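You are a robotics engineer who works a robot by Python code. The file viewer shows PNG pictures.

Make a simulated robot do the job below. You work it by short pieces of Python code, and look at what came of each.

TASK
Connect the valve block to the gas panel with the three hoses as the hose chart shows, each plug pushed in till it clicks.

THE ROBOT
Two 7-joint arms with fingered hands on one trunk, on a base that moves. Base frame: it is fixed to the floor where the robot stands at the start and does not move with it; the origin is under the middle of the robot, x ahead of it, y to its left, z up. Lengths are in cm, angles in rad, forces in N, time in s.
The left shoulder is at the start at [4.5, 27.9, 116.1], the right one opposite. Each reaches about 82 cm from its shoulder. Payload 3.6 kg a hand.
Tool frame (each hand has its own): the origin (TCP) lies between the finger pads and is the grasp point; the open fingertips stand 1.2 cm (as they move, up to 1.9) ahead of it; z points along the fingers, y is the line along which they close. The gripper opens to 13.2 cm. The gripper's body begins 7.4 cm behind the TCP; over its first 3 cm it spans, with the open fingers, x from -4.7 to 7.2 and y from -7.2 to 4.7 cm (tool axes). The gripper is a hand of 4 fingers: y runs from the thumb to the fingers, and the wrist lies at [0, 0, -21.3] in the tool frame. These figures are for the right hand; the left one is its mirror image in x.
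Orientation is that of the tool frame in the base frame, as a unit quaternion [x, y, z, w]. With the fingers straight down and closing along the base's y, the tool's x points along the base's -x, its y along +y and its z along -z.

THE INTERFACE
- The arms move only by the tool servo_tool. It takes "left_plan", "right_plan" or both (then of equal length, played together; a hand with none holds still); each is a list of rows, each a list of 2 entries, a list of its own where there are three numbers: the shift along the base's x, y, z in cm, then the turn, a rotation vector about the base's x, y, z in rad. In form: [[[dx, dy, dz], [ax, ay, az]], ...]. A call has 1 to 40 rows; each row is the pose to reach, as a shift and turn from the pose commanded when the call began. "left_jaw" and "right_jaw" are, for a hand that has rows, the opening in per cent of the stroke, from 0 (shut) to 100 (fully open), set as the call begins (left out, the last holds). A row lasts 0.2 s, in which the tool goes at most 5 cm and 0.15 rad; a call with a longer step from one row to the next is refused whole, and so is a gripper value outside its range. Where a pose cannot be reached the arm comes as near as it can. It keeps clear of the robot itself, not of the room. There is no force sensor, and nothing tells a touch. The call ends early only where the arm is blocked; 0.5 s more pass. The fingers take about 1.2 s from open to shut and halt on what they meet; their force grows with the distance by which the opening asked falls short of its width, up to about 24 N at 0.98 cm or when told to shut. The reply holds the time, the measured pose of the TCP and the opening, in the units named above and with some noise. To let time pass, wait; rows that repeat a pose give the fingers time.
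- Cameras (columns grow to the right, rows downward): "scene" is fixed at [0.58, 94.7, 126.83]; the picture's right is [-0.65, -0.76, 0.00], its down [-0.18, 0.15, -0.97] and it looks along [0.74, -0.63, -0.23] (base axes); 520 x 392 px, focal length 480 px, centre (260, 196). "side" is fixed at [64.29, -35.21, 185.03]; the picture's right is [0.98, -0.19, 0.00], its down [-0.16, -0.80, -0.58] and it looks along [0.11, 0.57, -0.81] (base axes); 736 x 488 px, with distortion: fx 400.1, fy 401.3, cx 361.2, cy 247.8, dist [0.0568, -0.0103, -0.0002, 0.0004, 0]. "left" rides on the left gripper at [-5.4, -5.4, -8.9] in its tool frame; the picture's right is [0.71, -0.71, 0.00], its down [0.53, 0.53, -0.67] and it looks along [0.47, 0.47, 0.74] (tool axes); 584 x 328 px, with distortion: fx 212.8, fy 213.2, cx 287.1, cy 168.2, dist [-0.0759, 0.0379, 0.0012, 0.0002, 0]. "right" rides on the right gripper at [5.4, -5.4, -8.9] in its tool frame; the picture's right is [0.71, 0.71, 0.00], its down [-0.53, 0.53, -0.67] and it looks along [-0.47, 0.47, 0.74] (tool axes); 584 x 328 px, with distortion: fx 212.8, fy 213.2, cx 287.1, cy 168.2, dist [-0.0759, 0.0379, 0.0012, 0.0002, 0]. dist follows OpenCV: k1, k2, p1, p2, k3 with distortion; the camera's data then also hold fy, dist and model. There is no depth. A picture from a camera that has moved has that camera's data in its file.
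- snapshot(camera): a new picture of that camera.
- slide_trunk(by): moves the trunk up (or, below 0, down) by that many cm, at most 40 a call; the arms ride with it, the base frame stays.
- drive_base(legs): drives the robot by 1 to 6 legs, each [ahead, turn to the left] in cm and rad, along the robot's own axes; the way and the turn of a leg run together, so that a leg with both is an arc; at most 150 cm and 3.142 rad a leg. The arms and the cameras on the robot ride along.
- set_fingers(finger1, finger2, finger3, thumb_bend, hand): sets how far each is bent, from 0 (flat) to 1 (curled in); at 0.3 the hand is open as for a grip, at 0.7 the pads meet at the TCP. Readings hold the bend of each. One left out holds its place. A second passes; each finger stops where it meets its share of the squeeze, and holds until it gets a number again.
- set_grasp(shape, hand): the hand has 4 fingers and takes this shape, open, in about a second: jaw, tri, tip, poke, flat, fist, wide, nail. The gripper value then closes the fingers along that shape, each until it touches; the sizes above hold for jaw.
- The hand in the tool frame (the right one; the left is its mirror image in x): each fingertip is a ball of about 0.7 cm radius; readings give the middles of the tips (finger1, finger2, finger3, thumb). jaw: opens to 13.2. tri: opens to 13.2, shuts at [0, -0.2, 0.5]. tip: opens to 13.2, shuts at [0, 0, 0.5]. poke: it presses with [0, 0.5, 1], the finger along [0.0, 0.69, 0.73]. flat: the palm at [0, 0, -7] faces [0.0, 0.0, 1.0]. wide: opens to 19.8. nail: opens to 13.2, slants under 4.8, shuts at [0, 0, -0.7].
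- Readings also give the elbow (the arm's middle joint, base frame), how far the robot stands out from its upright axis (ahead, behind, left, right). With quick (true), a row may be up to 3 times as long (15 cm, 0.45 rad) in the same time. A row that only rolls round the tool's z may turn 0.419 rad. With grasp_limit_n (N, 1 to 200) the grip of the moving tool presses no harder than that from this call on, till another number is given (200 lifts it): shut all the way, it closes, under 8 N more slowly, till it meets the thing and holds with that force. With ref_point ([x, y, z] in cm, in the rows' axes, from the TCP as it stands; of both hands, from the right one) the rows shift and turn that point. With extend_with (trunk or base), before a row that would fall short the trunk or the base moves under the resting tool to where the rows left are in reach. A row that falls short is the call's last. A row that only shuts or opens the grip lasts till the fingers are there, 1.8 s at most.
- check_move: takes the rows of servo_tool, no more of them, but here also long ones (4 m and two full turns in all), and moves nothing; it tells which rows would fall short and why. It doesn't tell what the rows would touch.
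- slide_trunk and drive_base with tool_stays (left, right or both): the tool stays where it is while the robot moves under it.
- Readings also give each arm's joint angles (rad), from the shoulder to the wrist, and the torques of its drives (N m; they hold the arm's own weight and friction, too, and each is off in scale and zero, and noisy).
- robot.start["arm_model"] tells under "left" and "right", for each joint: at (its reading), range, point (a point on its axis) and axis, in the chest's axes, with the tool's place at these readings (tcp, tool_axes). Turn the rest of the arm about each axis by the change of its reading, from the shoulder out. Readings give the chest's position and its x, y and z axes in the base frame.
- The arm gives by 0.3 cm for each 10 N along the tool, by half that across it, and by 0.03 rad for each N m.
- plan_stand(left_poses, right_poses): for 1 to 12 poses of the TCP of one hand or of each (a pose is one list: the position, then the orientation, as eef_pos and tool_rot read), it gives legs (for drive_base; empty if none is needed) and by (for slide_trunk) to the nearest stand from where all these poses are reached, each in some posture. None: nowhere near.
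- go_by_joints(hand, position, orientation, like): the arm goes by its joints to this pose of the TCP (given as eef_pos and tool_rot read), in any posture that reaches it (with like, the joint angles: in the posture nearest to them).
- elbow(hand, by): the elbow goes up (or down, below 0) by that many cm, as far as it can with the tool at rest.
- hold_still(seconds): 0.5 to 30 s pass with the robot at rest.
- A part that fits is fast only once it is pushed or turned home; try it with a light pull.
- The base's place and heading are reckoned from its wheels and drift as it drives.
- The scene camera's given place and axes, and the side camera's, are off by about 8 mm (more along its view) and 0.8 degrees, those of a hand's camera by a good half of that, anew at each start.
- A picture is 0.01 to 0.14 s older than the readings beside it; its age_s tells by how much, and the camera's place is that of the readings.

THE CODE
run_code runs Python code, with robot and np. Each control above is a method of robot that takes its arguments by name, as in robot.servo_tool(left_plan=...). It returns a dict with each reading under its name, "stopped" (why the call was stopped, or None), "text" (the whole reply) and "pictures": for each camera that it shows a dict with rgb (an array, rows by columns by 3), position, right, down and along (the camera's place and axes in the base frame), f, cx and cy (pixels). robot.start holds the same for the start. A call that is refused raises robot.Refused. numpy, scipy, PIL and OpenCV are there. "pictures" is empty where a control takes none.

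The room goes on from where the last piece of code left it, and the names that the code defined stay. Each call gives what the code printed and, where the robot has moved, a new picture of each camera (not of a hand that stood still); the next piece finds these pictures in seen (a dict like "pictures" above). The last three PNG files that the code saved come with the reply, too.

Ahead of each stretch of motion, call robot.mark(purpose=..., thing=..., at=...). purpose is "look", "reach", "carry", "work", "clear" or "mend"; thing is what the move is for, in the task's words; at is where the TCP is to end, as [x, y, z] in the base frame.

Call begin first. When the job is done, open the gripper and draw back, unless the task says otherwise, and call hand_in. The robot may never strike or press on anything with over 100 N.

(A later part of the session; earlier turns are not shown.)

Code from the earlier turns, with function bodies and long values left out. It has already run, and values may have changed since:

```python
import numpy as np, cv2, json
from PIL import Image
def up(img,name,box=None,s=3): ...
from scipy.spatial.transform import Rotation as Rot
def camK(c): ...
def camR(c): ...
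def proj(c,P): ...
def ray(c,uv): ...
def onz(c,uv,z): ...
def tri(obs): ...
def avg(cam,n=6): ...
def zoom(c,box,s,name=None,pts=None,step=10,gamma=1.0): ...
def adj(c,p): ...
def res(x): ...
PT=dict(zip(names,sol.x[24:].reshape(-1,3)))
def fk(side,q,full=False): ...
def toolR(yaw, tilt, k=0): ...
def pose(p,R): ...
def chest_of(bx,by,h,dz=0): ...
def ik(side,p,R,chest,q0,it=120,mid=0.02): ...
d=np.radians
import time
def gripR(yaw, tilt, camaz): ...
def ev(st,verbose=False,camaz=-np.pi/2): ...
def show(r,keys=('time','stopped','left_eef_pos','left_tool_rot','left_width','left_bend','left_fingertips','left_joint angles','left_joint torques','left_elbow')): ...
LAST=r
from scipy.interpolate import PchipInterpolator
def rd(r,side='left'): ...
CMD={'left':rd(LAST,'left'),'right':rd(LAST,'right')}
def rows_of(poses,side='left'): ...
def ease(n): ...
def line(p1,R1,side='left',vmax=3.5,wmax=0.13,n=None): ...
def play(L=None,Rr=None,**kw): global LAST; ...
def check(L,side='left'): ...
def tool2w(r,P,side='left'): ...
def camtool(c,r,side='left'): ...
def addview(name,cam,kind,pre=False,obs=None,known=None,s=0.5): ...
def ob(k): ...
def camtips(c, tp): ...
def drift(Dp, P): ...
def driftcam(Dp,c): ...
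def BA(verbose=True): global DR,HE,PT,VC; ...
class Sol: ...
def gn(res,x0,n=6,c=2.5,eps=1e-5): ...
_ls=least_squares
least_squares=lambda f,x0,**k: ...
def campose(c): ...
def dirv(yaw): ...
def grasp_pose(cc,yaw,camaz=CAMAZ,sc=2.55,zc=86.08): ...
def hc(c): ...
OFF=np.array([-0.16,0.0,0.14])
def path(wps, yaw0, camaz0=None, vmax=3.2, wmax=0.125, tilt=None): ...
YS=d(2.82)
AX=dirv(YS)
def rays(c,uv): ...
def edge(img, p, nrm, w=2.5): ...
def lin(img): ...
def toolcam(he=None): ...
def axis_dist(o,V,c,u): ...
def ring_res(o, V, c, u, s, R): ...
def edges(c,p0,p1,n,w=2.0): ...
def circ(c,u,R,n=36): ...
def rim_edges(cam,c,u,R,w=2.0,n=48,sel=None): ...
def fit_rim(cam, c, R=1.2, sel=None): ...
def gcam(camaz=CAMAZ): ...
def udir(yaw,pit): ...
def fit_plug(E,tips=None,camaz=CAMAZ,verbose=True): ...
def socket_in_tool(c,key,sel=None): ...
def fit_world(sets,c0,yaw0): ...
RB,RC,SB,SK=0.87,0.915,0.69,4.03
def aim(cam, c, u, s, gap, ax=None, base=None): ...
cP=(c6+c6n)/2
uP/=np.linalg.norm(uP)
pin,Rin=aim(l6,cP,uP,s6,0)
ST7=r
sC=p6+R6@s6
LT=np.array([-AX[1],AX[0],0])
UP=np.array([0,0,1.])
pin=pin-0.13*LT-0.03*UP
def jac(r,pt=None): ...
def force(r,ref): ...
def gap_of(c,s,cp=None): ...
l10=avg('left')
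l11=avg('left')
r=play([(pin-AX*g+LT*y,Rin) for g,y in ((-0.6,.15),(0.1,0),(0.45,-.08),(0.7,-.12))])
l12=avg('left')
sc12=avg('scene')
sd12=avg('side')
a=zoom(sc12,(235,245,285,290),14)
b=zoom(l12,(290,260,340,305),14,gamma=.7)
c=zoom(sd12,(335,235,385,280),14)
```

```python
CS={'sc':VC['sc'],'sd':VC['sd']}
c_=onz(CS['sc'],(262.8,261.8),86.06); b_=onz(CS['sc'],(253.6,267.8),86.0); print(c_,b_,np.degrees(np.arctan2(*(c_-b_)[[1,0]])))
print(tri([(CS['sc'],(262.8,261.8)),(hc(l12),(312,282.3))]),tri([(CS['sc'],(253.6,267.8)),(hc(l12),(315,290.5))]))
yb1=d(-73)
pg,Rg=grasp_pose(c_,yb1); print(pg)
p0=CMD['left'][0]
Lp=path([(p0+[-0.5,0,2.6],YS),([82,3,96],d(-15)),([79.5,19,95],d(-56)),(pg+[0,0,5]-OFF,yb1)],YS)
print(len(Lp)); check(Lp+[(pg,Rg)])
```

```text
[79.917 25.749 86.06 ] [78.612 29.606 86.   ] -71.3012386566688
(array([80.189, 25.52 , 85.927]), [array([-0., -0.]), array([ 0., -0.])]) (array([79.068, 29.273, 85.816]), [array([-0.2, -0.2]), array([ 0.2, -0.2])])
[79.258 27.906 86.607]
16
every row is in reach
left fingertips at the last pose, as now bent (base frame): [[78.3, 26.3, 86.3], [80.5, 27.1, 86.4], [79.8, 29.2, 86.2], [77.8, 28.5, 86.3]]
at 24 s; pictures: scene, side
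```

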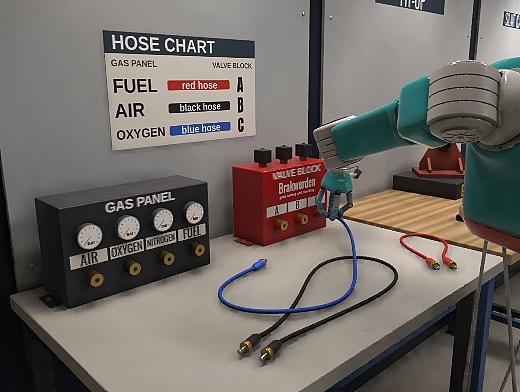

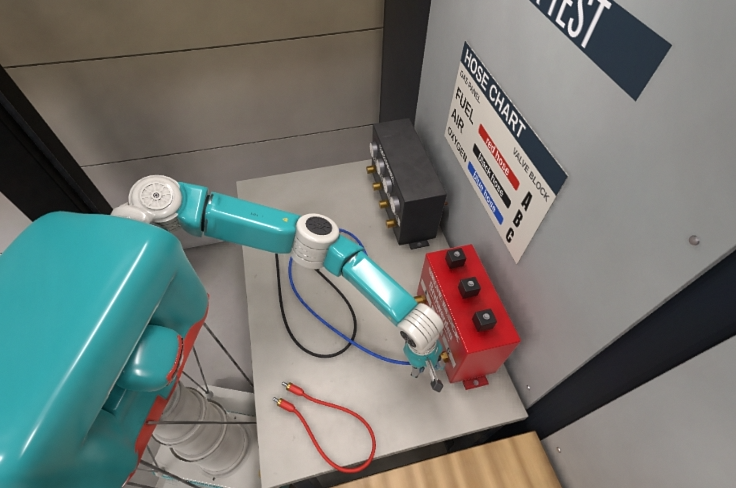

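```python
robot.mark(purpose='clear',thing='blue plug in socket C',at=[85,-4.2,93.5])
r=play([(pin-AX*g,Rin) for g in (0.4,0.35,0.35)],left_jaw=33)
print(r['left_width'])
assert r['left_width']>3.6
yb1=d(-72.5); pg,Rg=grasp_pose([80.05,25.63,86.06],yb1)
p0=CMD['left'][0]
Lp=path([(p0+[-0.4,0,2.6],YS),([82,3,96],d(-15)),([79.5,19,95],d(-56)),(pg+[0,0,5.5]-OFF,yb1)],YS)
robot.mark(purpose='reach',thing='second blue hose plug',at=[float(v) for v in pg])
r=play(Lp)
m1=avg('left'); sc=avg('scene'); sd=avg('side')
zoom(m1,(220,85,350,165),10,'a.png',gamma=.8)
a=zoom(sc,(295,190,365,240),12); b=zoom(sd,(395,335,465,385),12)
Image.fromarray(np.hstack([a,b])).save('b.png')
```

```text
t 24.7 pos [85.43 -4.17 90.89] err [-0.005 -0.004  0.111] rot err [-0.001  0.003 -0.   ] w 4.6
 q [1.222, 0.387, -1.011, 0.829, -2.084, 1.431, -1.297] elbow [63.79, 18.16, 114.99] tips [[-3.04, -0.04, 0.54], [0.03, 3.02, 0.51], [2.9, 0.04, 0.49], [-0.03, -2.87, 0.58]]
4.6
t 28.3 pos [79.41 27.64 92.21] err [-0.122 -0.141  0.243] rot err [-0.003 -0.003 -0.   ] w 4.45
 q [0.707, 1.332, -0.848, 1.625, -1.653, 1.3, -2.843] elbow [56.88, 47.81, 118.76] tips [[-2.86, 0.05, 0.5], [0.0, 2.91, 0.45], [2.9, 0.04, 0.49], [-0.03, -2.87, 0.58]]
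at 28 s; pictures: scene, left, side, a.png, b.png
```

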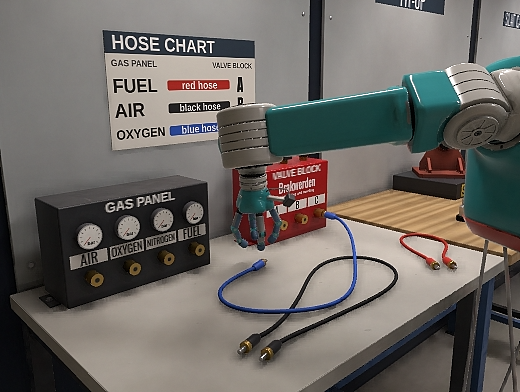

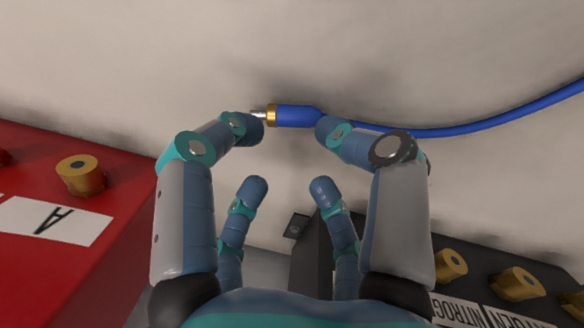

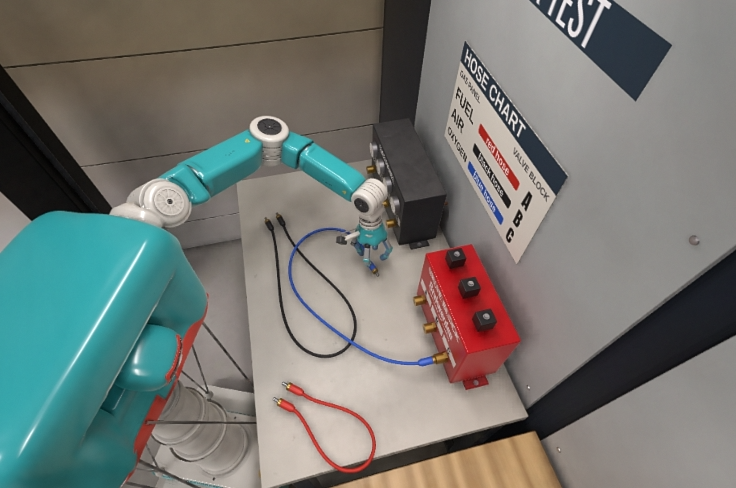

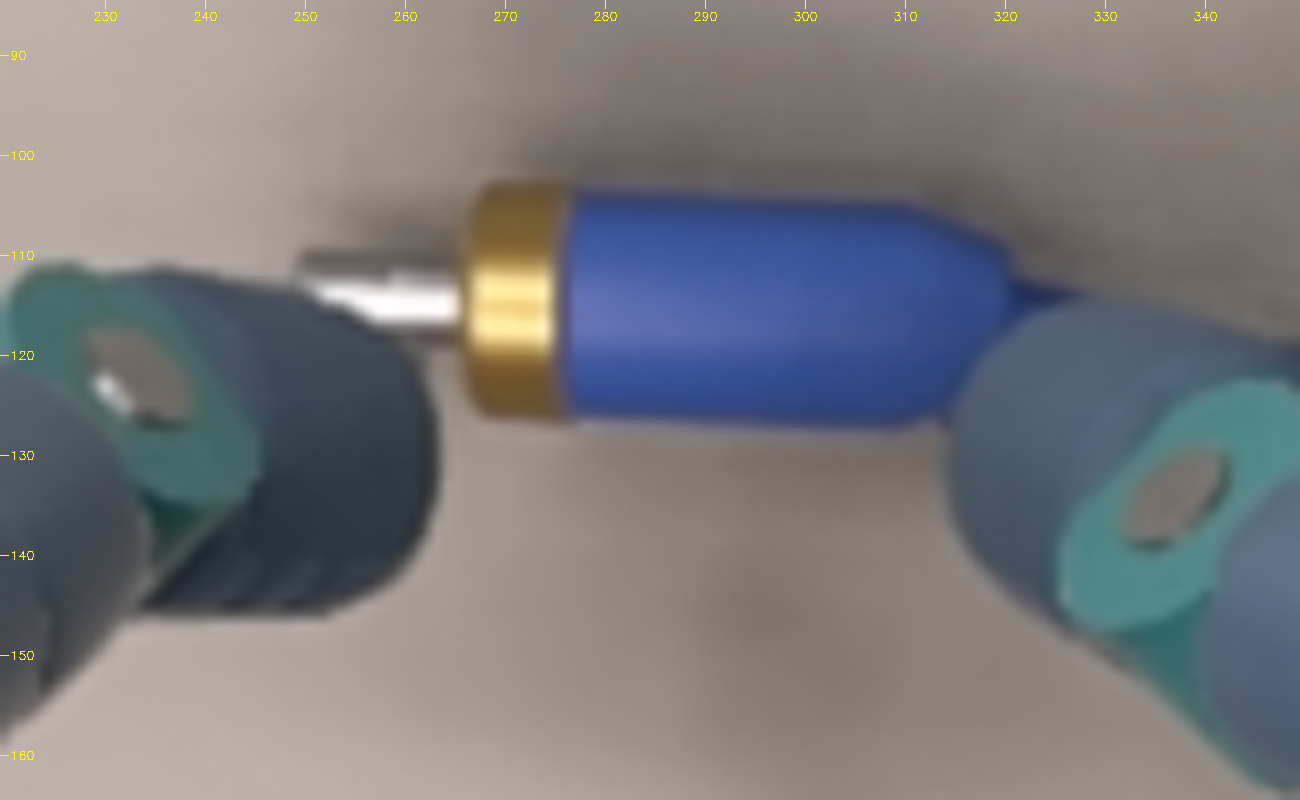

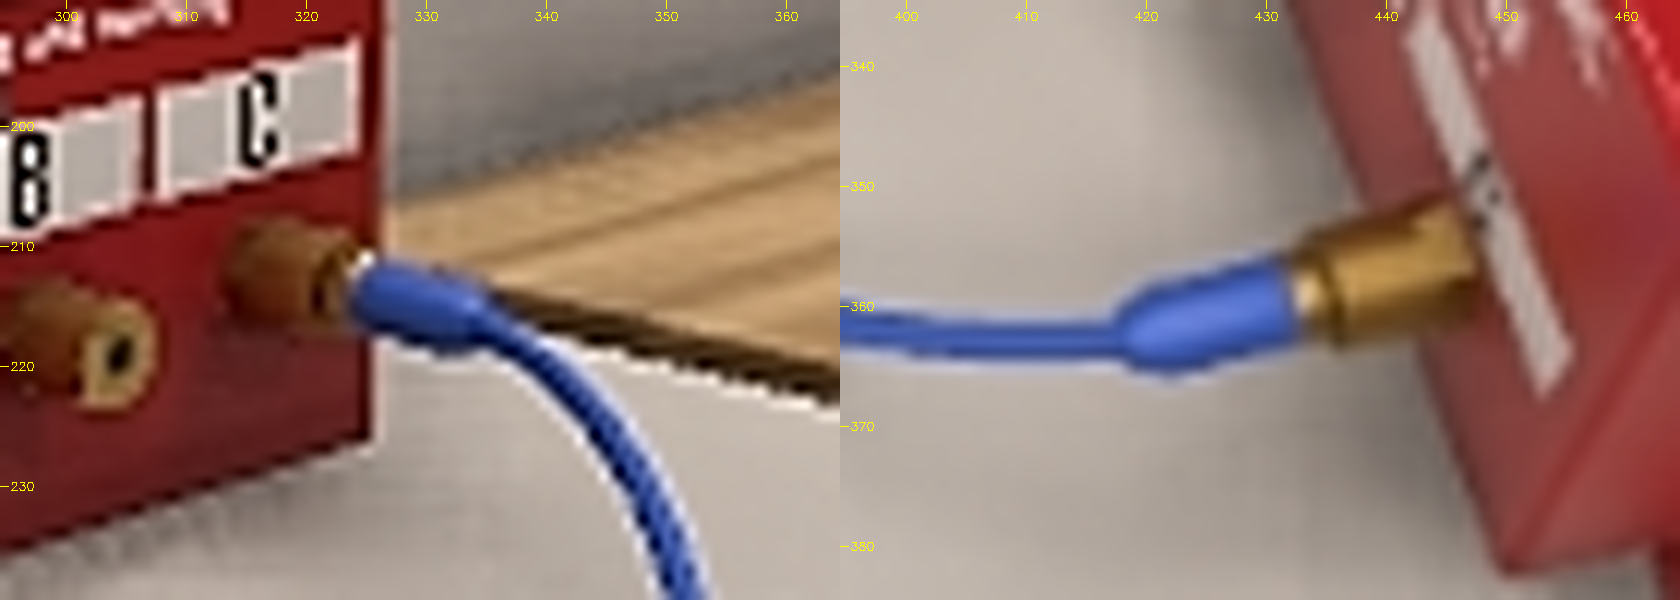

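```python
def fit_table(cam,E,c0,yaw0,zs=0.04):
    cam=hc(cam); o=cam['position']; Vs={k:rays(cam,v) for k,v in E.items() if len(v)}
    def f(x):
        c=x[:3];u=udir(x[3],x[4]);r=[(c[2]-86.04)/zs,(x[4]-0.02)/0.015]
        for k,V in Vs.items():
            if k in('top','bot'): r+=list((axis_dist(o,V,c,u)-RB)/0.015*min(1,(4/len(V))**.5))
            elif k in('cb','ct'): r+=list((axis_dist(o,V,c,u)-RC)/0.025*min(1,(2/len(V))**.5))
            elif k=='bd': r+=list(ring_res(o,V,c,u,SB,RC)/0.04)
            elif k=='fr': r+=list(ring_res(o,V,c,u,0,RC)/0.06)
            elif k=='bk': r+=list(ring_res(o,V,c,u,SK,0.6)/0.06)
        return np.array(r)
    s=_ls(f,np.r_[c0,yaw0,0.02],loss='soft_l1'); x=s.x; u=udir(x[3],x[4])
    print('front',x[:3],'yaw %.1f pitch %.3f cost %.1f'%(np.degrees(x[3]),x[4],s.cost),{k:round(float(axis_dist(o,V,x[:3],u).mean()),3) for k,V in Vs.items() if k in('top','bot')})
    return x[:3]-0.35*u,x[3]
E=dict(top=edges(m1,(279,103.6),(307,104.7),12),bot=edges(m1,(279,126.2),(307,127.5),12),bd=edges(m1,(275.8,108),(275.2,122),6,1.5),fr=edges(m1,(266.3,106),(266,109),2))
cc,yb1=fit_table(m1,E,[80,25.6,86.04],yb1)
print(socket_in_tool(m1,'A')[0])
off=(campose(m1)[0]+np.array(LAST['left_eef_pos']))/2-CMD['left'][0]; print('off',off)
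pg,Rg=grasp_pose(cc,yb1,sc=2.45,zc=86.03); print(pg)
OFF=np.array([-0.08,-0.1,0.16])
p0=CMD['left'][0]; pe=pg-OFF
Lp=[(np.r_[p0[:2]+(pe-p0)[:2]*b,p0[2]+(pe-p0)[2]*a],Rg) for a,b in ((.12,.3),(.33,.7),(.56,1),(.76,1),(.91,1),(1,1))]
```

```text
front [80.165 25.653 86.053] yaw -72.0 pitch 0.016 cost 2.6 {'top': 0.874, 'bot': 0.874}
A seen at [87.568 12.001 90.386] R 1.250 vs map [-0.007  0.132  0.017]
[-10.06   14.345   3.643]
off [-0.132 -0.05   0.209]
[79.389 28.036 86.557]
at 28 s; pictures: none, as the robot has not moved
```

```python
def descend(pg,Rg,off):
    p0=CMD['left'][0]; pe=pg-off
    return [(np.r_[p0[:2]+(pe-p0)[:2]*b,p0[2]+(pe-p0)[2]*a],Rg) for a,b in ((.12,.3),(.33,.7),(.56,1),(.76,1),(.91,1),(1,1))]
off=campose(m1)[0]-CMD['left'][0]; off[2]=0.16; print(off)
r=play(descend(pg,Rg,off))
m2=avg('left',3)
r=play([CMD['left']],left_jaw=0)
m3=avg('left'); ST=r
a=zoom(m2,(210,120,345,200),9,gamma=.8); b=zoom(m3,(210,120,345,200),9,gamma=.8)
Image.fromarray(np.vstack([a,b])).save('a.png')
```

```text
[-0.142  0.041  0.16 ]
t 29.8 pos [79.45 27.97 86.49] err [-0.082 -0.024  0.093] rot err [-0.004  0.002  0.   ] w 4.47
 q [0.651, 1.255, -0.892, 1.546, -1.721, 1.208, -2.862] elbow [56.81, 47.44, 116.01] tips [[-2.86, 0.05, 0.5], [0.0, 2.91, 0.45], [2.9, 0.04, 0.49], [-0.03, -2.87, 0.58]]
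t 30.5 pos [79.44 27.96 86.46] err [-0.092 -0.034  0.063] rot err [-0.004  0.002  0.   ] w 2.88
 q [0.649, 1.255, -0.892, 1.546, -1.721, 1.208, -2.862] elbow [56.81, 47.44, 116.01] tips [[-2.07, -0.01, 0.55], [0.01, 2.12, 0.48], [2.24, -0.01, 0.45], [0.0, -2.01, 0.54]]
at 31 s; pictures: scene, left, side, a.png
```

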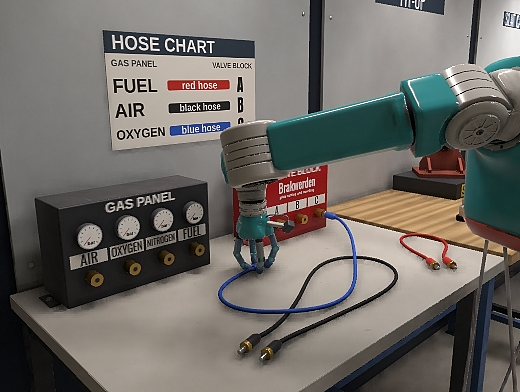

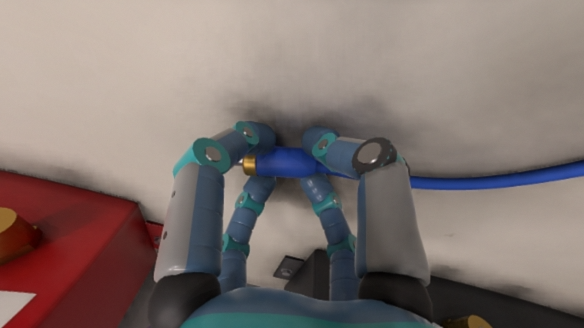

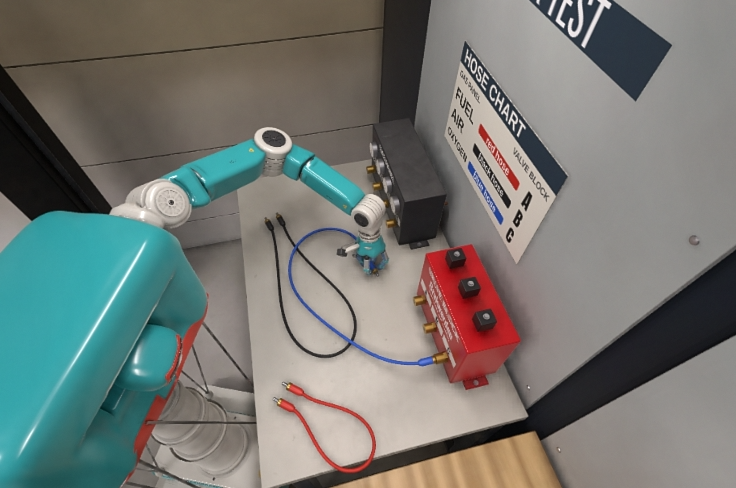

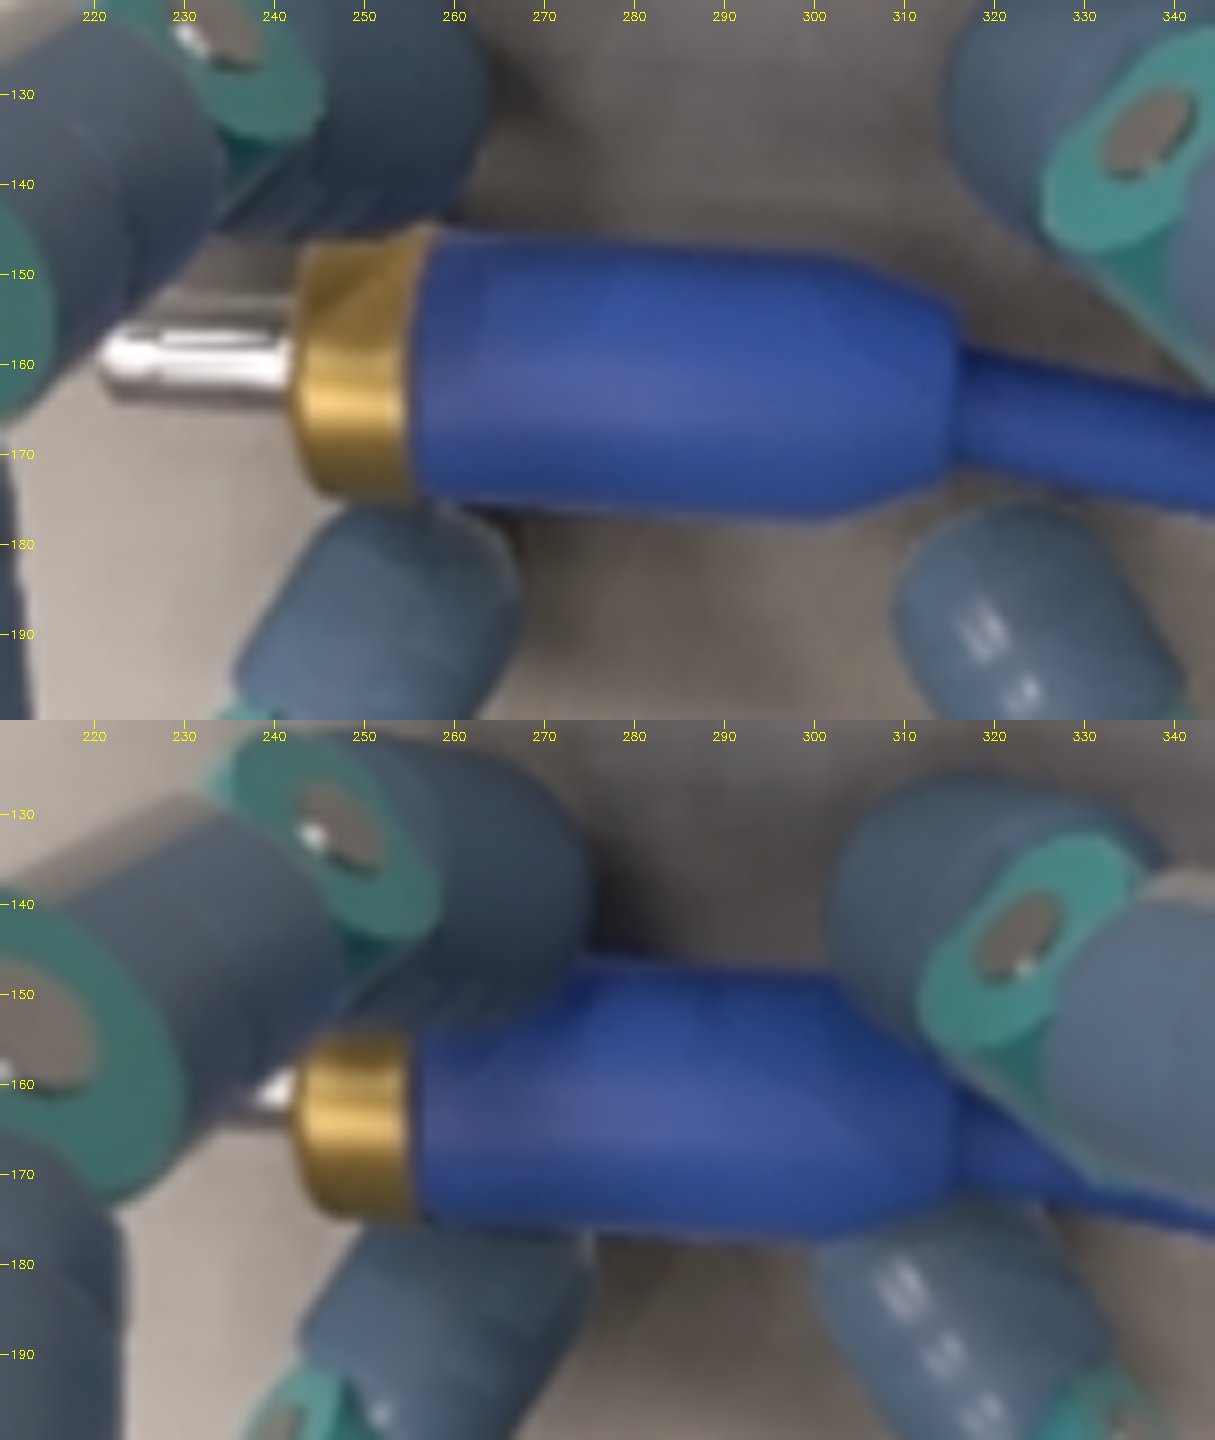

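```python
from scipy.interpolate import splprep, splev
from scipy.optimize import minimize
def trace(cam,pix,z=85.45,n=200):
    P=np.array([onz(cam,p,z) for p in pix]); tck,u=splprep(P.T,s=0.3); Q=np.array(splev(np.linspace(0,1,n),tck)).T
    return Q,np.linalg.norm(np.diff(Q,axis=0),axis=1).sum()
z4=lambda L:[(x/4+219.5,y/4+99.5) for x,y in L]
blue0,Lb=trace(CS['sd'],z4([(568,643),(545,580),(528,490),(505,405),(455,345),(385,321),(320,331),(282,385),(292,440),(340,495),(420,558),(480,612),(520,662)]))
black0,Lk=trace(CS['sd'],z4([(255,503),(285,565),(345,640),(420,715),(495,795),(540,880),(525,970),(460,1020),(390,1022),(310,975),(262,890),(238,780),(226,650),(210,523)]))
red0,Lr=trace(CS['sd'],z4([(332,1174),(380,1202),(450,1222),(530,1255),(590,1310),(617,1380),(595,1450),(540,1484),(480,1474),(420,1425),(370,1340),(332,1272),(297,1238)]))
print(Lb,Lk,Lr)
blue1,_=trace(CS['sd'],[(352,231.5),(335,229),(317,232),(299,245),(290,265),(292,285),(304,305),(325,325),(352,344),(380,358),(405,362.5)])
TZ=85.05
class Rod:
    def __init__(s,Q,ends,EI=800.,mu=0.6,h=3.0,wp=25.):
        # Q: hose from plug a's back to plug b's back; weight 1 per cm; plugs are two stiff links each
        c=np.r_[0,np.cumsum(np.linalg.norm(np.diff(Q,axis=0),axis=1))]; n=int(round(c[-1]/h)); t=np.linspace(0,c[-1],n+1)
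        X=np.stack([np.interp(t,c,Q[:,k]) for k in range(3)],1)
        s.X=np.vstack([X[0]+4*dirv(ends[0]),X,X[-1]+4*dirv(ends[1])]); s.X[:,2]=TZ+0.45
        s.l=np.linalg.norm(np.diff(s.X,axis=0),axis=1); s.w=np.full(len(s.X),c[-1]/n); s.w[[0,1,-2,-1]]=wp/2
        s.k=np.full(len(s.X)-2,EI/(c[-1]/n)); s.k[[0,-1]]*=2; s.mu=mu; s.N=s.w.copy(); s.fix={}
    def hold(s,end,p,yaw):   # p: middle of the plug
        a,b=(0,1) if end==0 else (len(s.X)-1,len(s.X)-2)
        s.fix[a]=np.array(p)+2*dirv(yaw); s.fix[b]=np.array(p)-2*dirv(yaw)
    def step(s):
        X0=s.X.copy(); X=s.X.copy(); free=np.ones(len(X),bool)
        for i,p in s.fix.items(): X[i]=p; free[i]=False
        for rep in range(2):
            def f(x):
                X[free]=x.reshape(-1,3); e=np.diff(X,axis=0); L=np.linalg.norm(e,axis=1); t=e/L[:,None]
                E=.5*400*((L-s.l)**2).sum(); ge=400*(L-s.l)[:,None]*t
                dt=t[1:]-t[:-1]; E+=.5*(s.k*(dt**2).sum(1)).sum(); gt=np.zeros_like(t); gt[1:]+=s.k[:,None]*dt; gt[:-1]-=s.k[:,None]*dt
                ge+=(gt-(gt*t).sum(1)[:,None]*t)/L[:,None]
                G=np.zeros_like(X); G[1:]+=ge; G[:-1]-=ge
                E+=(s.w*(X[:,2]-TZ)).sum(); G[:,2]+=s.w
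                pen=np.maximum(TZ+.45-X[:,2],0)*on; E+=.5*100*(pen**2).sum(); G[:,2]-=100*pen
                dx=(X-X0)[:,:2]; m=np.sqrt((dx**2).sum(1)+.02**2); E+=(s.mu*s.N*m).sum(); G[:,:2]+=(s.mu*s.N/m)[:,None]*dx
                return E,G[free].ravel()
            on=np.ones(len(X))
            r=minimize(f,X[free].ravel(),jac=True,method='L-BFGS-B',options=dict(maxiter=500,maxcor=20)); X[free]=r.x.reshape(-1,3)
            s.N=.5*s.N+.5*100*np.maximum(TZ+.45-X[:,2],0)
        s.X=X
    def move(s,end,wps,ds=2.0):
        W=np.array([np.r_[p,y] for p,y in wps]); seg=np.maximum(np.linalg.norm(np.diff(W[:,:3],axis=0),axis=1),np.abs(np.diff(W[:,3]))*12); u=np.r_[0,np.cumsum(seg)]
        f=PchipInterpolator(u,W); s.hist=[]
        for t in np.linspace(0,u[-1],int(u[-1]/ds)+2)[1:]:
            w=f(t); s.hold(end,w[:3],w[3]); s.step(); s.hist.append(s.X.copy())
    def plug(s,end):
        a,b=(s.X[0],s.X[1]) if end==0 else (s.X[-1],s.X[-2]); v=a-b
        return (a+b)/2,np.arctan2(v[1],v[0])
def canvas():
    im=np.full((800,620,3),255,np.uint8); global px
    px=lambda P:np.c_[(np.atleast_2d(P)[:,0]-35)*7.5,(78-np.atleast_2d(P)[:,1])*7.5].astype(np.int32)
    cv2.polylines(im,[px(np.array([[40.9,71.6],[45.2,-22.2],[107,-19.4],[101.4,75]]))],True,(150,150,150),1)
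    for k in ('AIR','OXY','NIT','FUEL','A','B','C'): cv2.polylines(im,[px(np.array([PT[k],PT[k]+3*AX]))],False,(200,150,0),8)
    for x in range(40,100,10): cv2.putText(im,str(x),tuple(px([x,-26])[0].tolist()),0,.4,(0,0,0),1)
    for y in range(-20,80,10): cv2.putText(im,str(y),tuple(px([35.5,y])[0].tolist()),0,.4,(0,0,0),1)
    return im
def draw(im,X,col,w=2,plugs=False):
    cv2.polylines(im,[px(X)],False,col,w,cv2.LINE_AA)
    if plugs:
        for e in (X[:2],X[-2:]): cv2.polylines(im,[px(e)],False,col,9,cv2.LINE_AA)
import copy
t0=time.time(); im=canvas(); draw(im,blue1,(0,0,255),4); draw(im,black0,(0,0,0),3); draw(im,red0,(255,0,0),3); RODS={}
for EI,col in ((300,(0,200,0)),(1000,(255,150,0)),(3000,(200,0,200))):
    R_=Rod(blue0,(d(-69.3),d(-69)),EI=EI); p,y=R_.plug(1)
    R_.move(1,[(p,y),(p+[0,-.3,3.2],y),([75,18,91.4],d(-58)),([76,4,91.4],d(-25)),([80.2,-4.4,90.4],YS),([86.3,-4.1,90.4],YS)])
    draw(im,R_.X,col,1,True); RODS[EI]=R_; print(EI,R_.plug(0),time.time()-t0)
Image.fromarray(im).save('a.png')
```

```text
86.8346668485547 101.59512859101181 48.28969707415622
300 (array([78.028, 28.416, 85.382]), np.float64(-1.3228437578619499)) 1.8961281776428223
1000 (array([78.367, 28.386, 85.385]), np.float64(-1.754468780913731)) 3.6667871475219727
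3000 (array([85.364, 29.148, 85.388]), np.float64(-1.192059677663398)) 5.706206798553467
at 31 s; pictures: a.png
```

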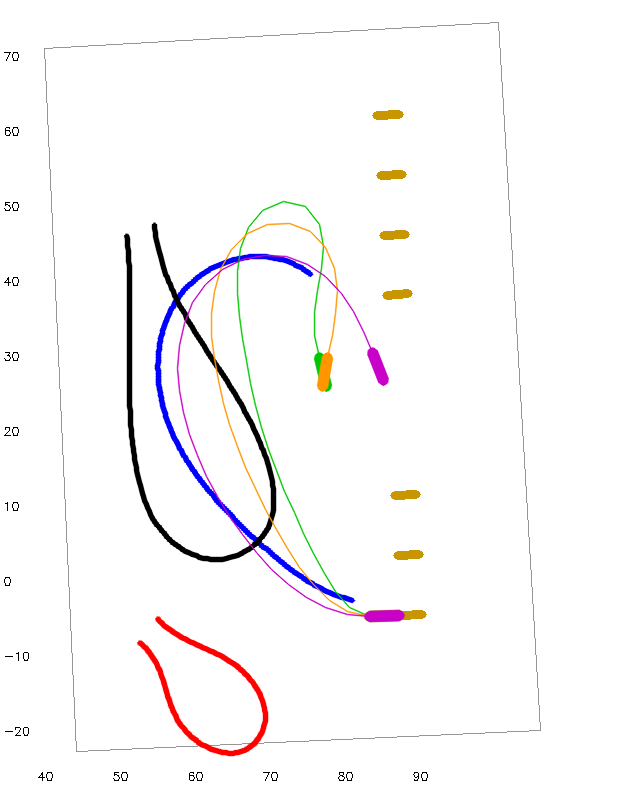

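```python
im=canvas(); draw(im,blue1,(0,0,255),4); draw(im,black0,(0,0,0),3); draw(im,red0,(255,0,0),3); im2=im.copy()
for EI,wp,col in ((3000,60,(0,200,0)),(6000,100,(255,150,0)),(12000,220,(200,0,200))):
    R_=Rod(blue0,(d(-69.3),d(-69)),EI=EI,wp=wp); p,y=R_.plug(1)
    R_.move(1,[(p,y),(p+[0,-.3,3.2],y),([75,18,91.4],d(-58)),([76,4,91.4],d(-25)),([80.2,-4.4,90.4],YS),([86.3,-4.1,90.4],YS)])
    draw(im,R_.X,col,1,True); print(EI,R_.plug(0)); p,y=R_.plug(0)
    R_.move(0,[(p,y),(p+[0,0,3.5],y),([78,37,92.5],d(-42)),([77,48,92],d(-10)),([77.6,54.2,90.4],YS)])
    draw(im2,R_.X,col,1,True)
    R_.move(0,[([77.6,54.2,90.4],YS),([83.6,54.5,90.4],YS)]); draw(im2,R_.X,col,2,True); RODS[EI]=R_
Image.fromarray(np.hstack([im,im2])).save('a.png')
```

```text
3000 (array([79.07 , 28.513, 85.236]), np.float64(-1.7305479447234404))
6000 (array([80.525, 28.841, 85.072]), np.float64(-1.0239731598424897))
12000 (array([80.812, 29.268, 84.593]), np.float64(-0.692216601493155))
at 31 s; pictures: a.png
```

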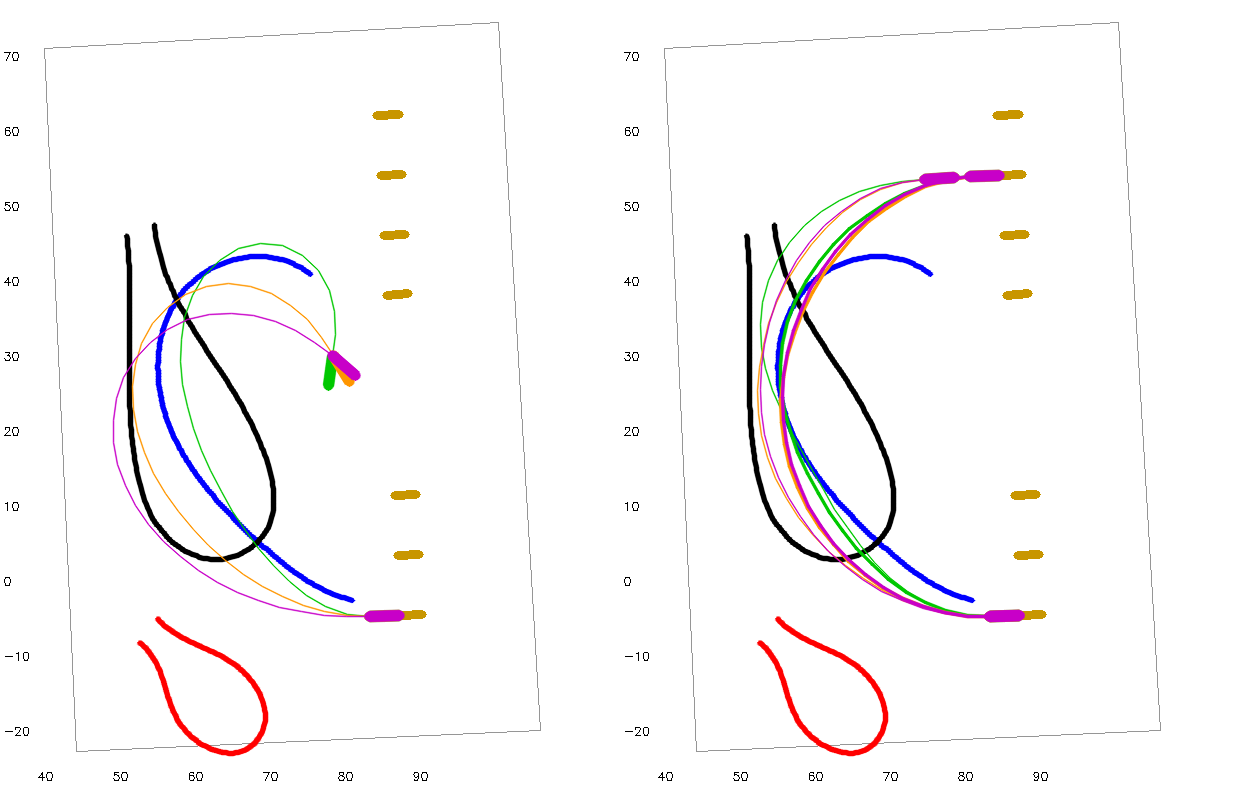

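```python
def standoff(key,dist=8.5): return PT[key]-AX*dist+[0,0,0.55]
pS=standoff('OXY'); p0=CMD['left'][0]; OFF=np.array([-0.08,-0.05,0.16])
Lp=path([(p0+[-0.1,0,1.0],yb1+d(1)),(p0+[-0.5,1.0,3.8],yb1+d(9)),([77.5,37,92.6],d(-35)),([76.7,48,92.2],d(-8)),(pS-OFF,YS)],yb1)
print(len(Lp)); c=check(Lp+[(pS+AX*7,Lp[-1][1])])
assert 'every row' in c['text']
robot.mark(purpose='carry',thing='blue hose plug to gas panel socket OXYGEN',at=[float(v) for v in standoff('OXY',2.5)])
r=play(Lp)
m4=avg('left'); ST=r
zoom(m4,(120,110,345,210),7,'a.png',gamma=.8)
```

```text
15
every row is in reach
left fingertips at the last pose, as now bent (base frame): [[85.6, 53.2, 90.6], [85.5, 56.1, 90.6], [82.7, 55.8, 90.4], [82.9, 53.2, 90.4]]
t 34.2 pos [77.16 54.28 90.76] err [-0.107  0.017  0.   ] rot err [-0.001 -0.     0.003] w 2.35
 q [0.288, 1.681, -0.803, 1.353, -1.333, 0.979, -2.183] elbow [48.69, 54.34, 124.99] tips [[-1.63, 0.07, 0.36], [0.03, 1.8, 0.47], [1.54, 0.0, 0.38], [0.02, -1.43, 0.38]]
at 34 s; pictures: scene, left, side, a.png
```

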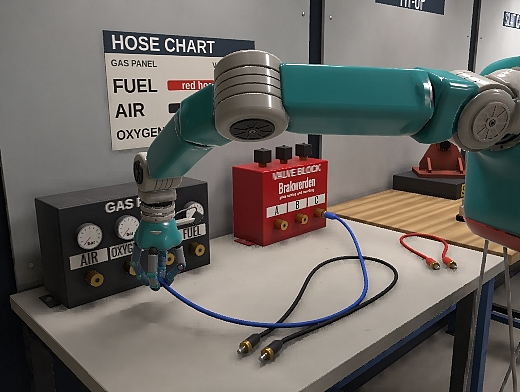

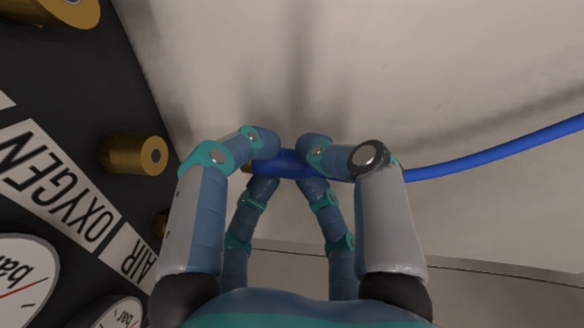

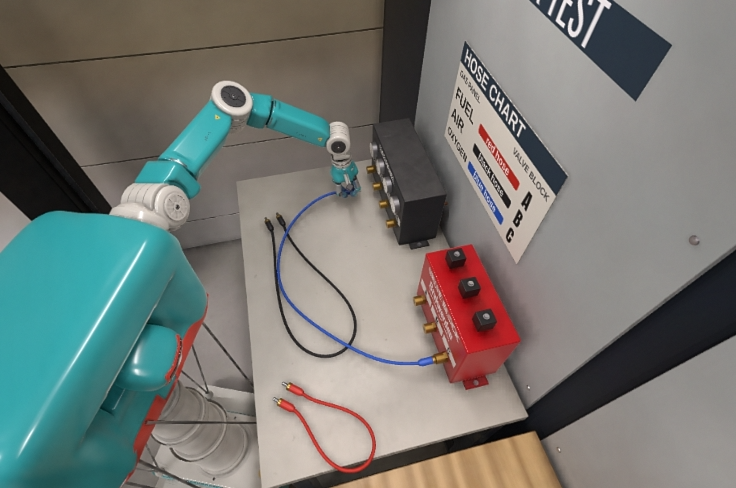

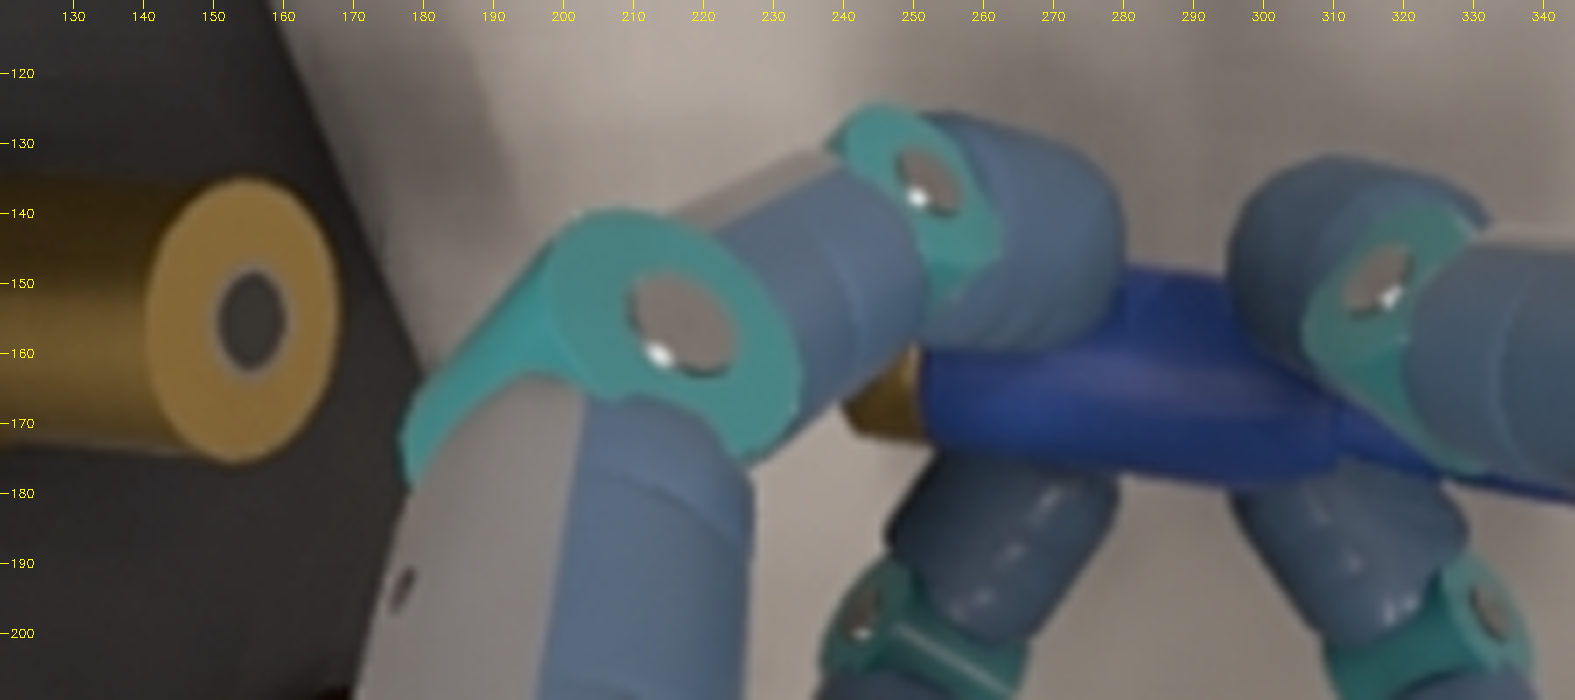

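```python
E=dict(top=edges(m4,(281.5,147.2),(293,148.8),8),bot=edges(m4,(281,177),(293,178.5),7),cb=edges(m4,(244,171.8),(250.5,172.8),4),bd=edges(m4,(250.8,161),(251.5,170),6,1.5),fr=edges(m4,(239.8,167.5),(241,170),2,1.5),bk=edges(m4,(311,169),(310.5,174),3))
def measure(cam,E,key,tips):
    global cP,uP,sT,sW,pin,Rin,BASE,REF
    c1,u1=fit_plug(E,tips); c2,u2=fit_plug(E,None)
    cP=(c1+c2)/2; uP=(u1+u2)/2; uP/=np.linalg.norm(uP)
    sT,_,Er=socket_in_tool(cam,key); p,R=campose(cam); sW=p+R@sT
    pin,Rin=aim(cam,cP,uP,sT,0); p0,R0=CMD['left']
    v=pin-p0; print('to go',v@AX,'left',v@LT,'up',v[2],'turn',Rot.from_matrix(Rin@R0.T).as_rotvec(),'off',p-p0)
    zoom(cam,(120,110,345,210),7,'a.png',gamma=.7,pts=np.vstack([Er]+[e for e in E.values() if len(e)]))
measure(m4,E,'OXY',ST['left_fingertips'])
```

```text
collar front [ 2.582  0.118 -1.003] yaw 0.015 pitch -0.231 axis at x=0 [ 0.     0.08  -0.396] tip [ 3.847  0.136 -1.3  ] cost 1.1
{'top': 0.866, 'bot': 0.867, 'cb': 0.91} {'bd': 0.69, 'fr': -0.02, 'bk': 4.05}
collar front [ 2.598  0.102 -0.993] yaw -0.000 pitch -0.216 axis at x=0 [ 0.     0.103 -0.422] tip [ 3.867  0.102 -1.272] cost 0.7
{'top': 0.869, 'bot': 0.869, 'cb': 0.912} {'bd': 0.69, 'fr': -0.01, 'bk': 4.05}
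OXY seen at [89.289 57.962 86.569] R 0.897 vs map [ 3.612  3.331 -3.801]
to go 9.749456803832304 left 3.046458168455981 up -3.9337357265941364 turn [ 0.006 -0.119 -0.009] off [-0.306 -0.049  0.142]
at 34 s; pictures: a.png
```

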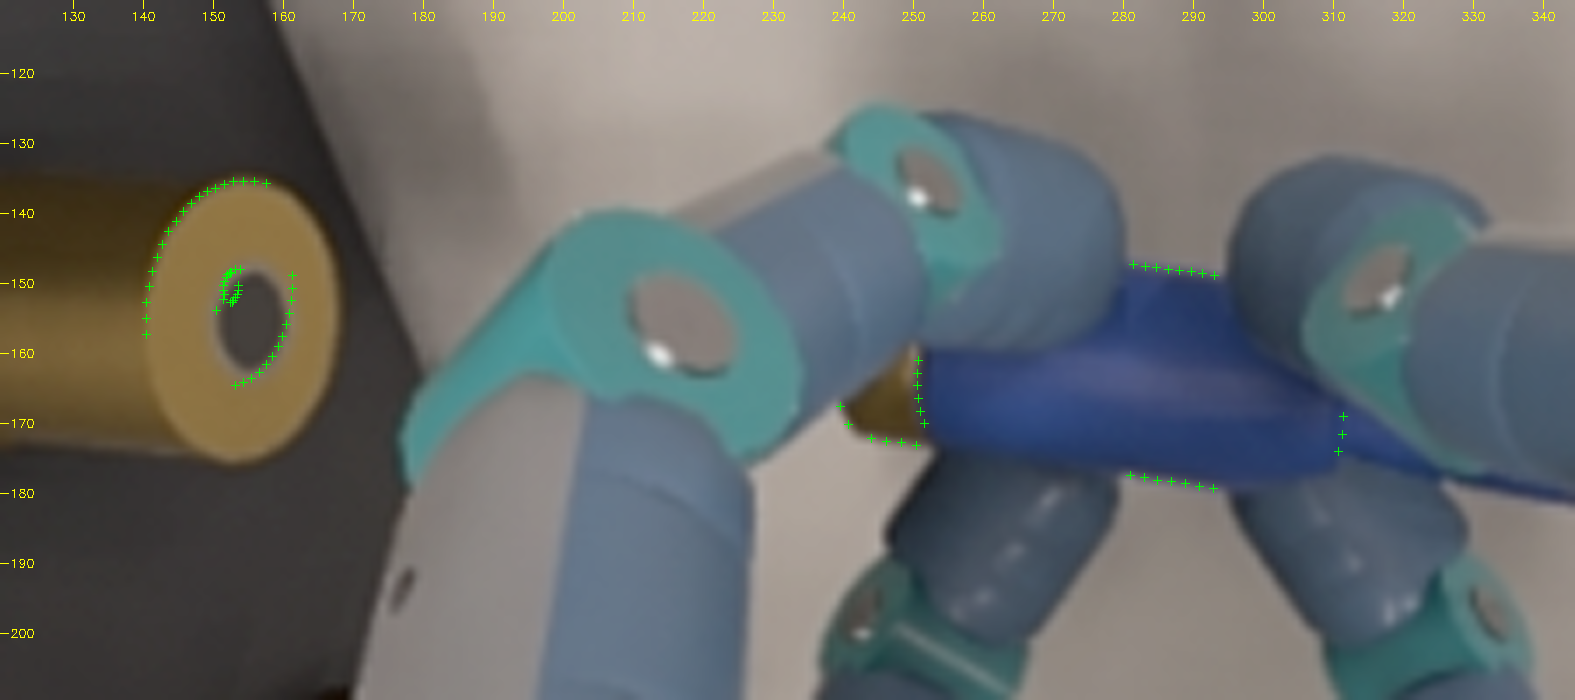

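```python
def socket_in_tool(c,key,uv0=None,sel=None):
    cam=hc(c); c0=PT[key]
    if uv0 is None:
        u=proj(cam,c0)[0]; x0,y0=int(u[0]),int(u[1]); g=cv2.GaussianBlur(c['rgb'].astype(np.float32),(0,0),1)
        gold=((g[...,0]-g[...,2]>35)&(g[...,1]>0.65*g[...,0])&(g[...,1]>75)).astype(np.uint8)
        n,lab,st,ce=cv2.connectedComponentsWithStats(1-gold)
        ok=[i for i in range(1,n) if 25<st[i,4]<400 and np.linalg.norm(ce[i]-u)<12]; uv0=ce[min(ok,key=lambda i:np.linalg.norm(ce[i]-u))]
    v=ray(cam,uv0); c0=cam['position']+v*((c0-cam['position'])@AX)/(v@AX)
    cc,Ro,Ri,uv,E=fit_rim(cam,c0,1.25,sel)
    cw=cam['position']+(cc-cam['position'])*1.25/Ro
    p,R=campose(c); print(key,'seen at',cw,'R %.3f'%Ro,'vs map',cw-PT[key]); return R.T@(cw-p),R.T@AX,E
measure(m4,E,'OXY',ST['left_fingertips'])
```

```text
collar front [ 2.582  0.118 -1.003] yaw 0.015 pitch -0.231 axis at x=0 [ 0.     0.08  -0.396] tip [ 3.847  0.136 -1.3  ] cost 1.1
{'top': 0.866, 'bot': 0.867, 'cb': 0.91} {'bd': 0.69, 'fr': -0.02, 'bk': 4.05}
collar front [ 2.598  0.102 -0.993] yaw -0.000 pitch -0.216 axis at x=0 [ 0.     0.103 -0.422] tip [ 3.867  0.102 -1.272] cost 0.7
{'top': 0.869, 'bot': 0.869, 'cb': 0.912} {'bd': 0.69, 'fr': -0.01, 'bk': 4.05}
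OXY seen at [85.401 54.836 90.526] R 1.286 vs map [-0.276  0.205  0.156]
to go 5.712874191395572 left 0.11549959325055616 up 0.02349800701148297 turn [ 0.006 -0.119 -0.009] off [-0.306 -0.049  0.142]
at 34 s; pictures: a.png
```

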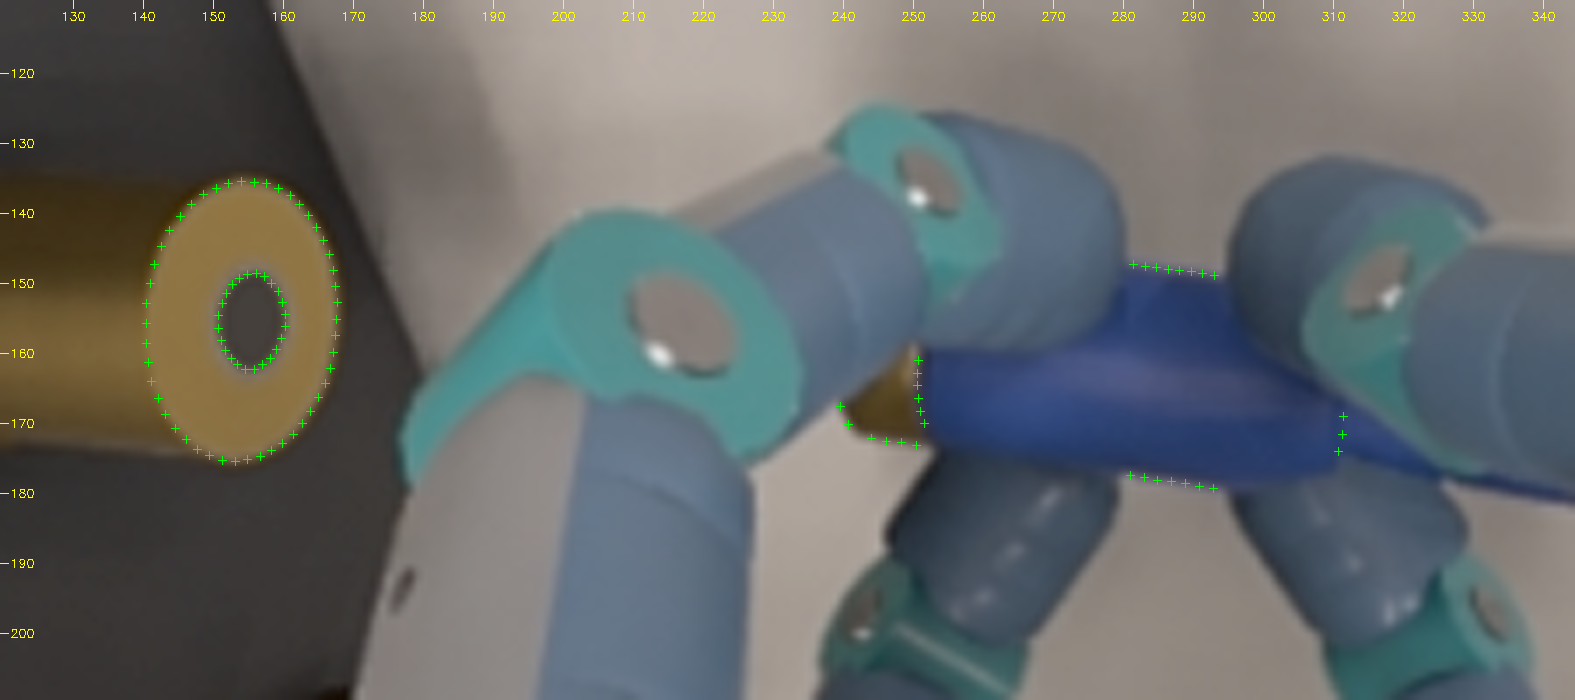

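```python
def approach(gap=1.75):
    p0,R0=CMD['left']; rv=Rot.from_matrix(Rin@R0.T).as_rotvec()
    g0=(pin-p0)@AX; lat=(pin-p0)-g0*AX; D=g0-gap
    return [(p0+AX*a*D+lat*b,Rot.from_rotvec(rv*b).as_matrix()@R0) for a,b in ((.15,.3),(.42,.7),(.7,1),(.9,1),(1,1))]
def verify(cam,name='a.png'):
    # where the socket's rim should be if it were on the plug's axis at the present gap
    g=gap_of(cam,sW); print('gap,left,up by readings',g)
    pp=np.vstack([proj(toolcam(),circ_t(cP+uP*g[0],uP,1.25)),proj(toolcam(),circ_t(cP+uP*(g[0]+1.2),uP,1.25))[::2],proj(toolcam(),[cP,cP+1.3*uP,cP-4*uP])])
    zoom(cam,(160,115,330,200),9,name,pts=pp,gamma=.7)
    # top silhouette of the socket against the prediction
    s=np.linspace(0.3,1.5,7); o=toolcam()['position']; out=[]
    for k in s:
        c=cP+uP*(g[0]+k); n=np.cross(uP,c-o); n/=np.linalg.norm(n)
        cand=proj(toolcam(),[c+1.256*n,c-1.256*n]); q=cand[np.argmin(cand[:,1])]
        e=edge(lin(cam['rgb']),q,np.array([0,1.]),4); out.append(e[0][1]-q[1])
    print('socket top edge, seen minus aligned (px)',np.round(out,1))
def circ_t(c,u,R,n=24):
    a=np.cross(u,[0,0,1.]);a/=np.linalg.norm(a);b=np.cross(u,a);t=np.arange(n)*2*np.pi/n
    return c+R*(np.outer(np.cos(t),a)+np.outer(np.sin(t),b))
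r=play(approach()); m5=avg('left'); REF=r
print(campose(m5)[0]-CMD['left'][0]); verify(m5)
```

```text
t 35.6 pos [81.12 54.58 90.96] err [-0.1    0.007  0.177] rot err [-0.003 -0.     0.003] w 2.35
 q [0.332, 1.618, -0.785, 1.265, -1.389, 0.915, -2.206] elbow [49.92, 53.71, 123.25] tips [[-1.63, 0.07, 0.36], [0.03, 1.8, 0.47], [1.54, 0.0, 0.38], [0.02, -1.43, 0.38]]
[-0.159 -0.027  0.119]
gap,left,up by readings [ 1.603 -0.019  0.026]
socket top edge, seen minus aligned (px) [-1.2  0.8  4.   0.6 -0.7 -1.2 -1.2]
at 36 s; pictures: scene, left, side, a.png
```

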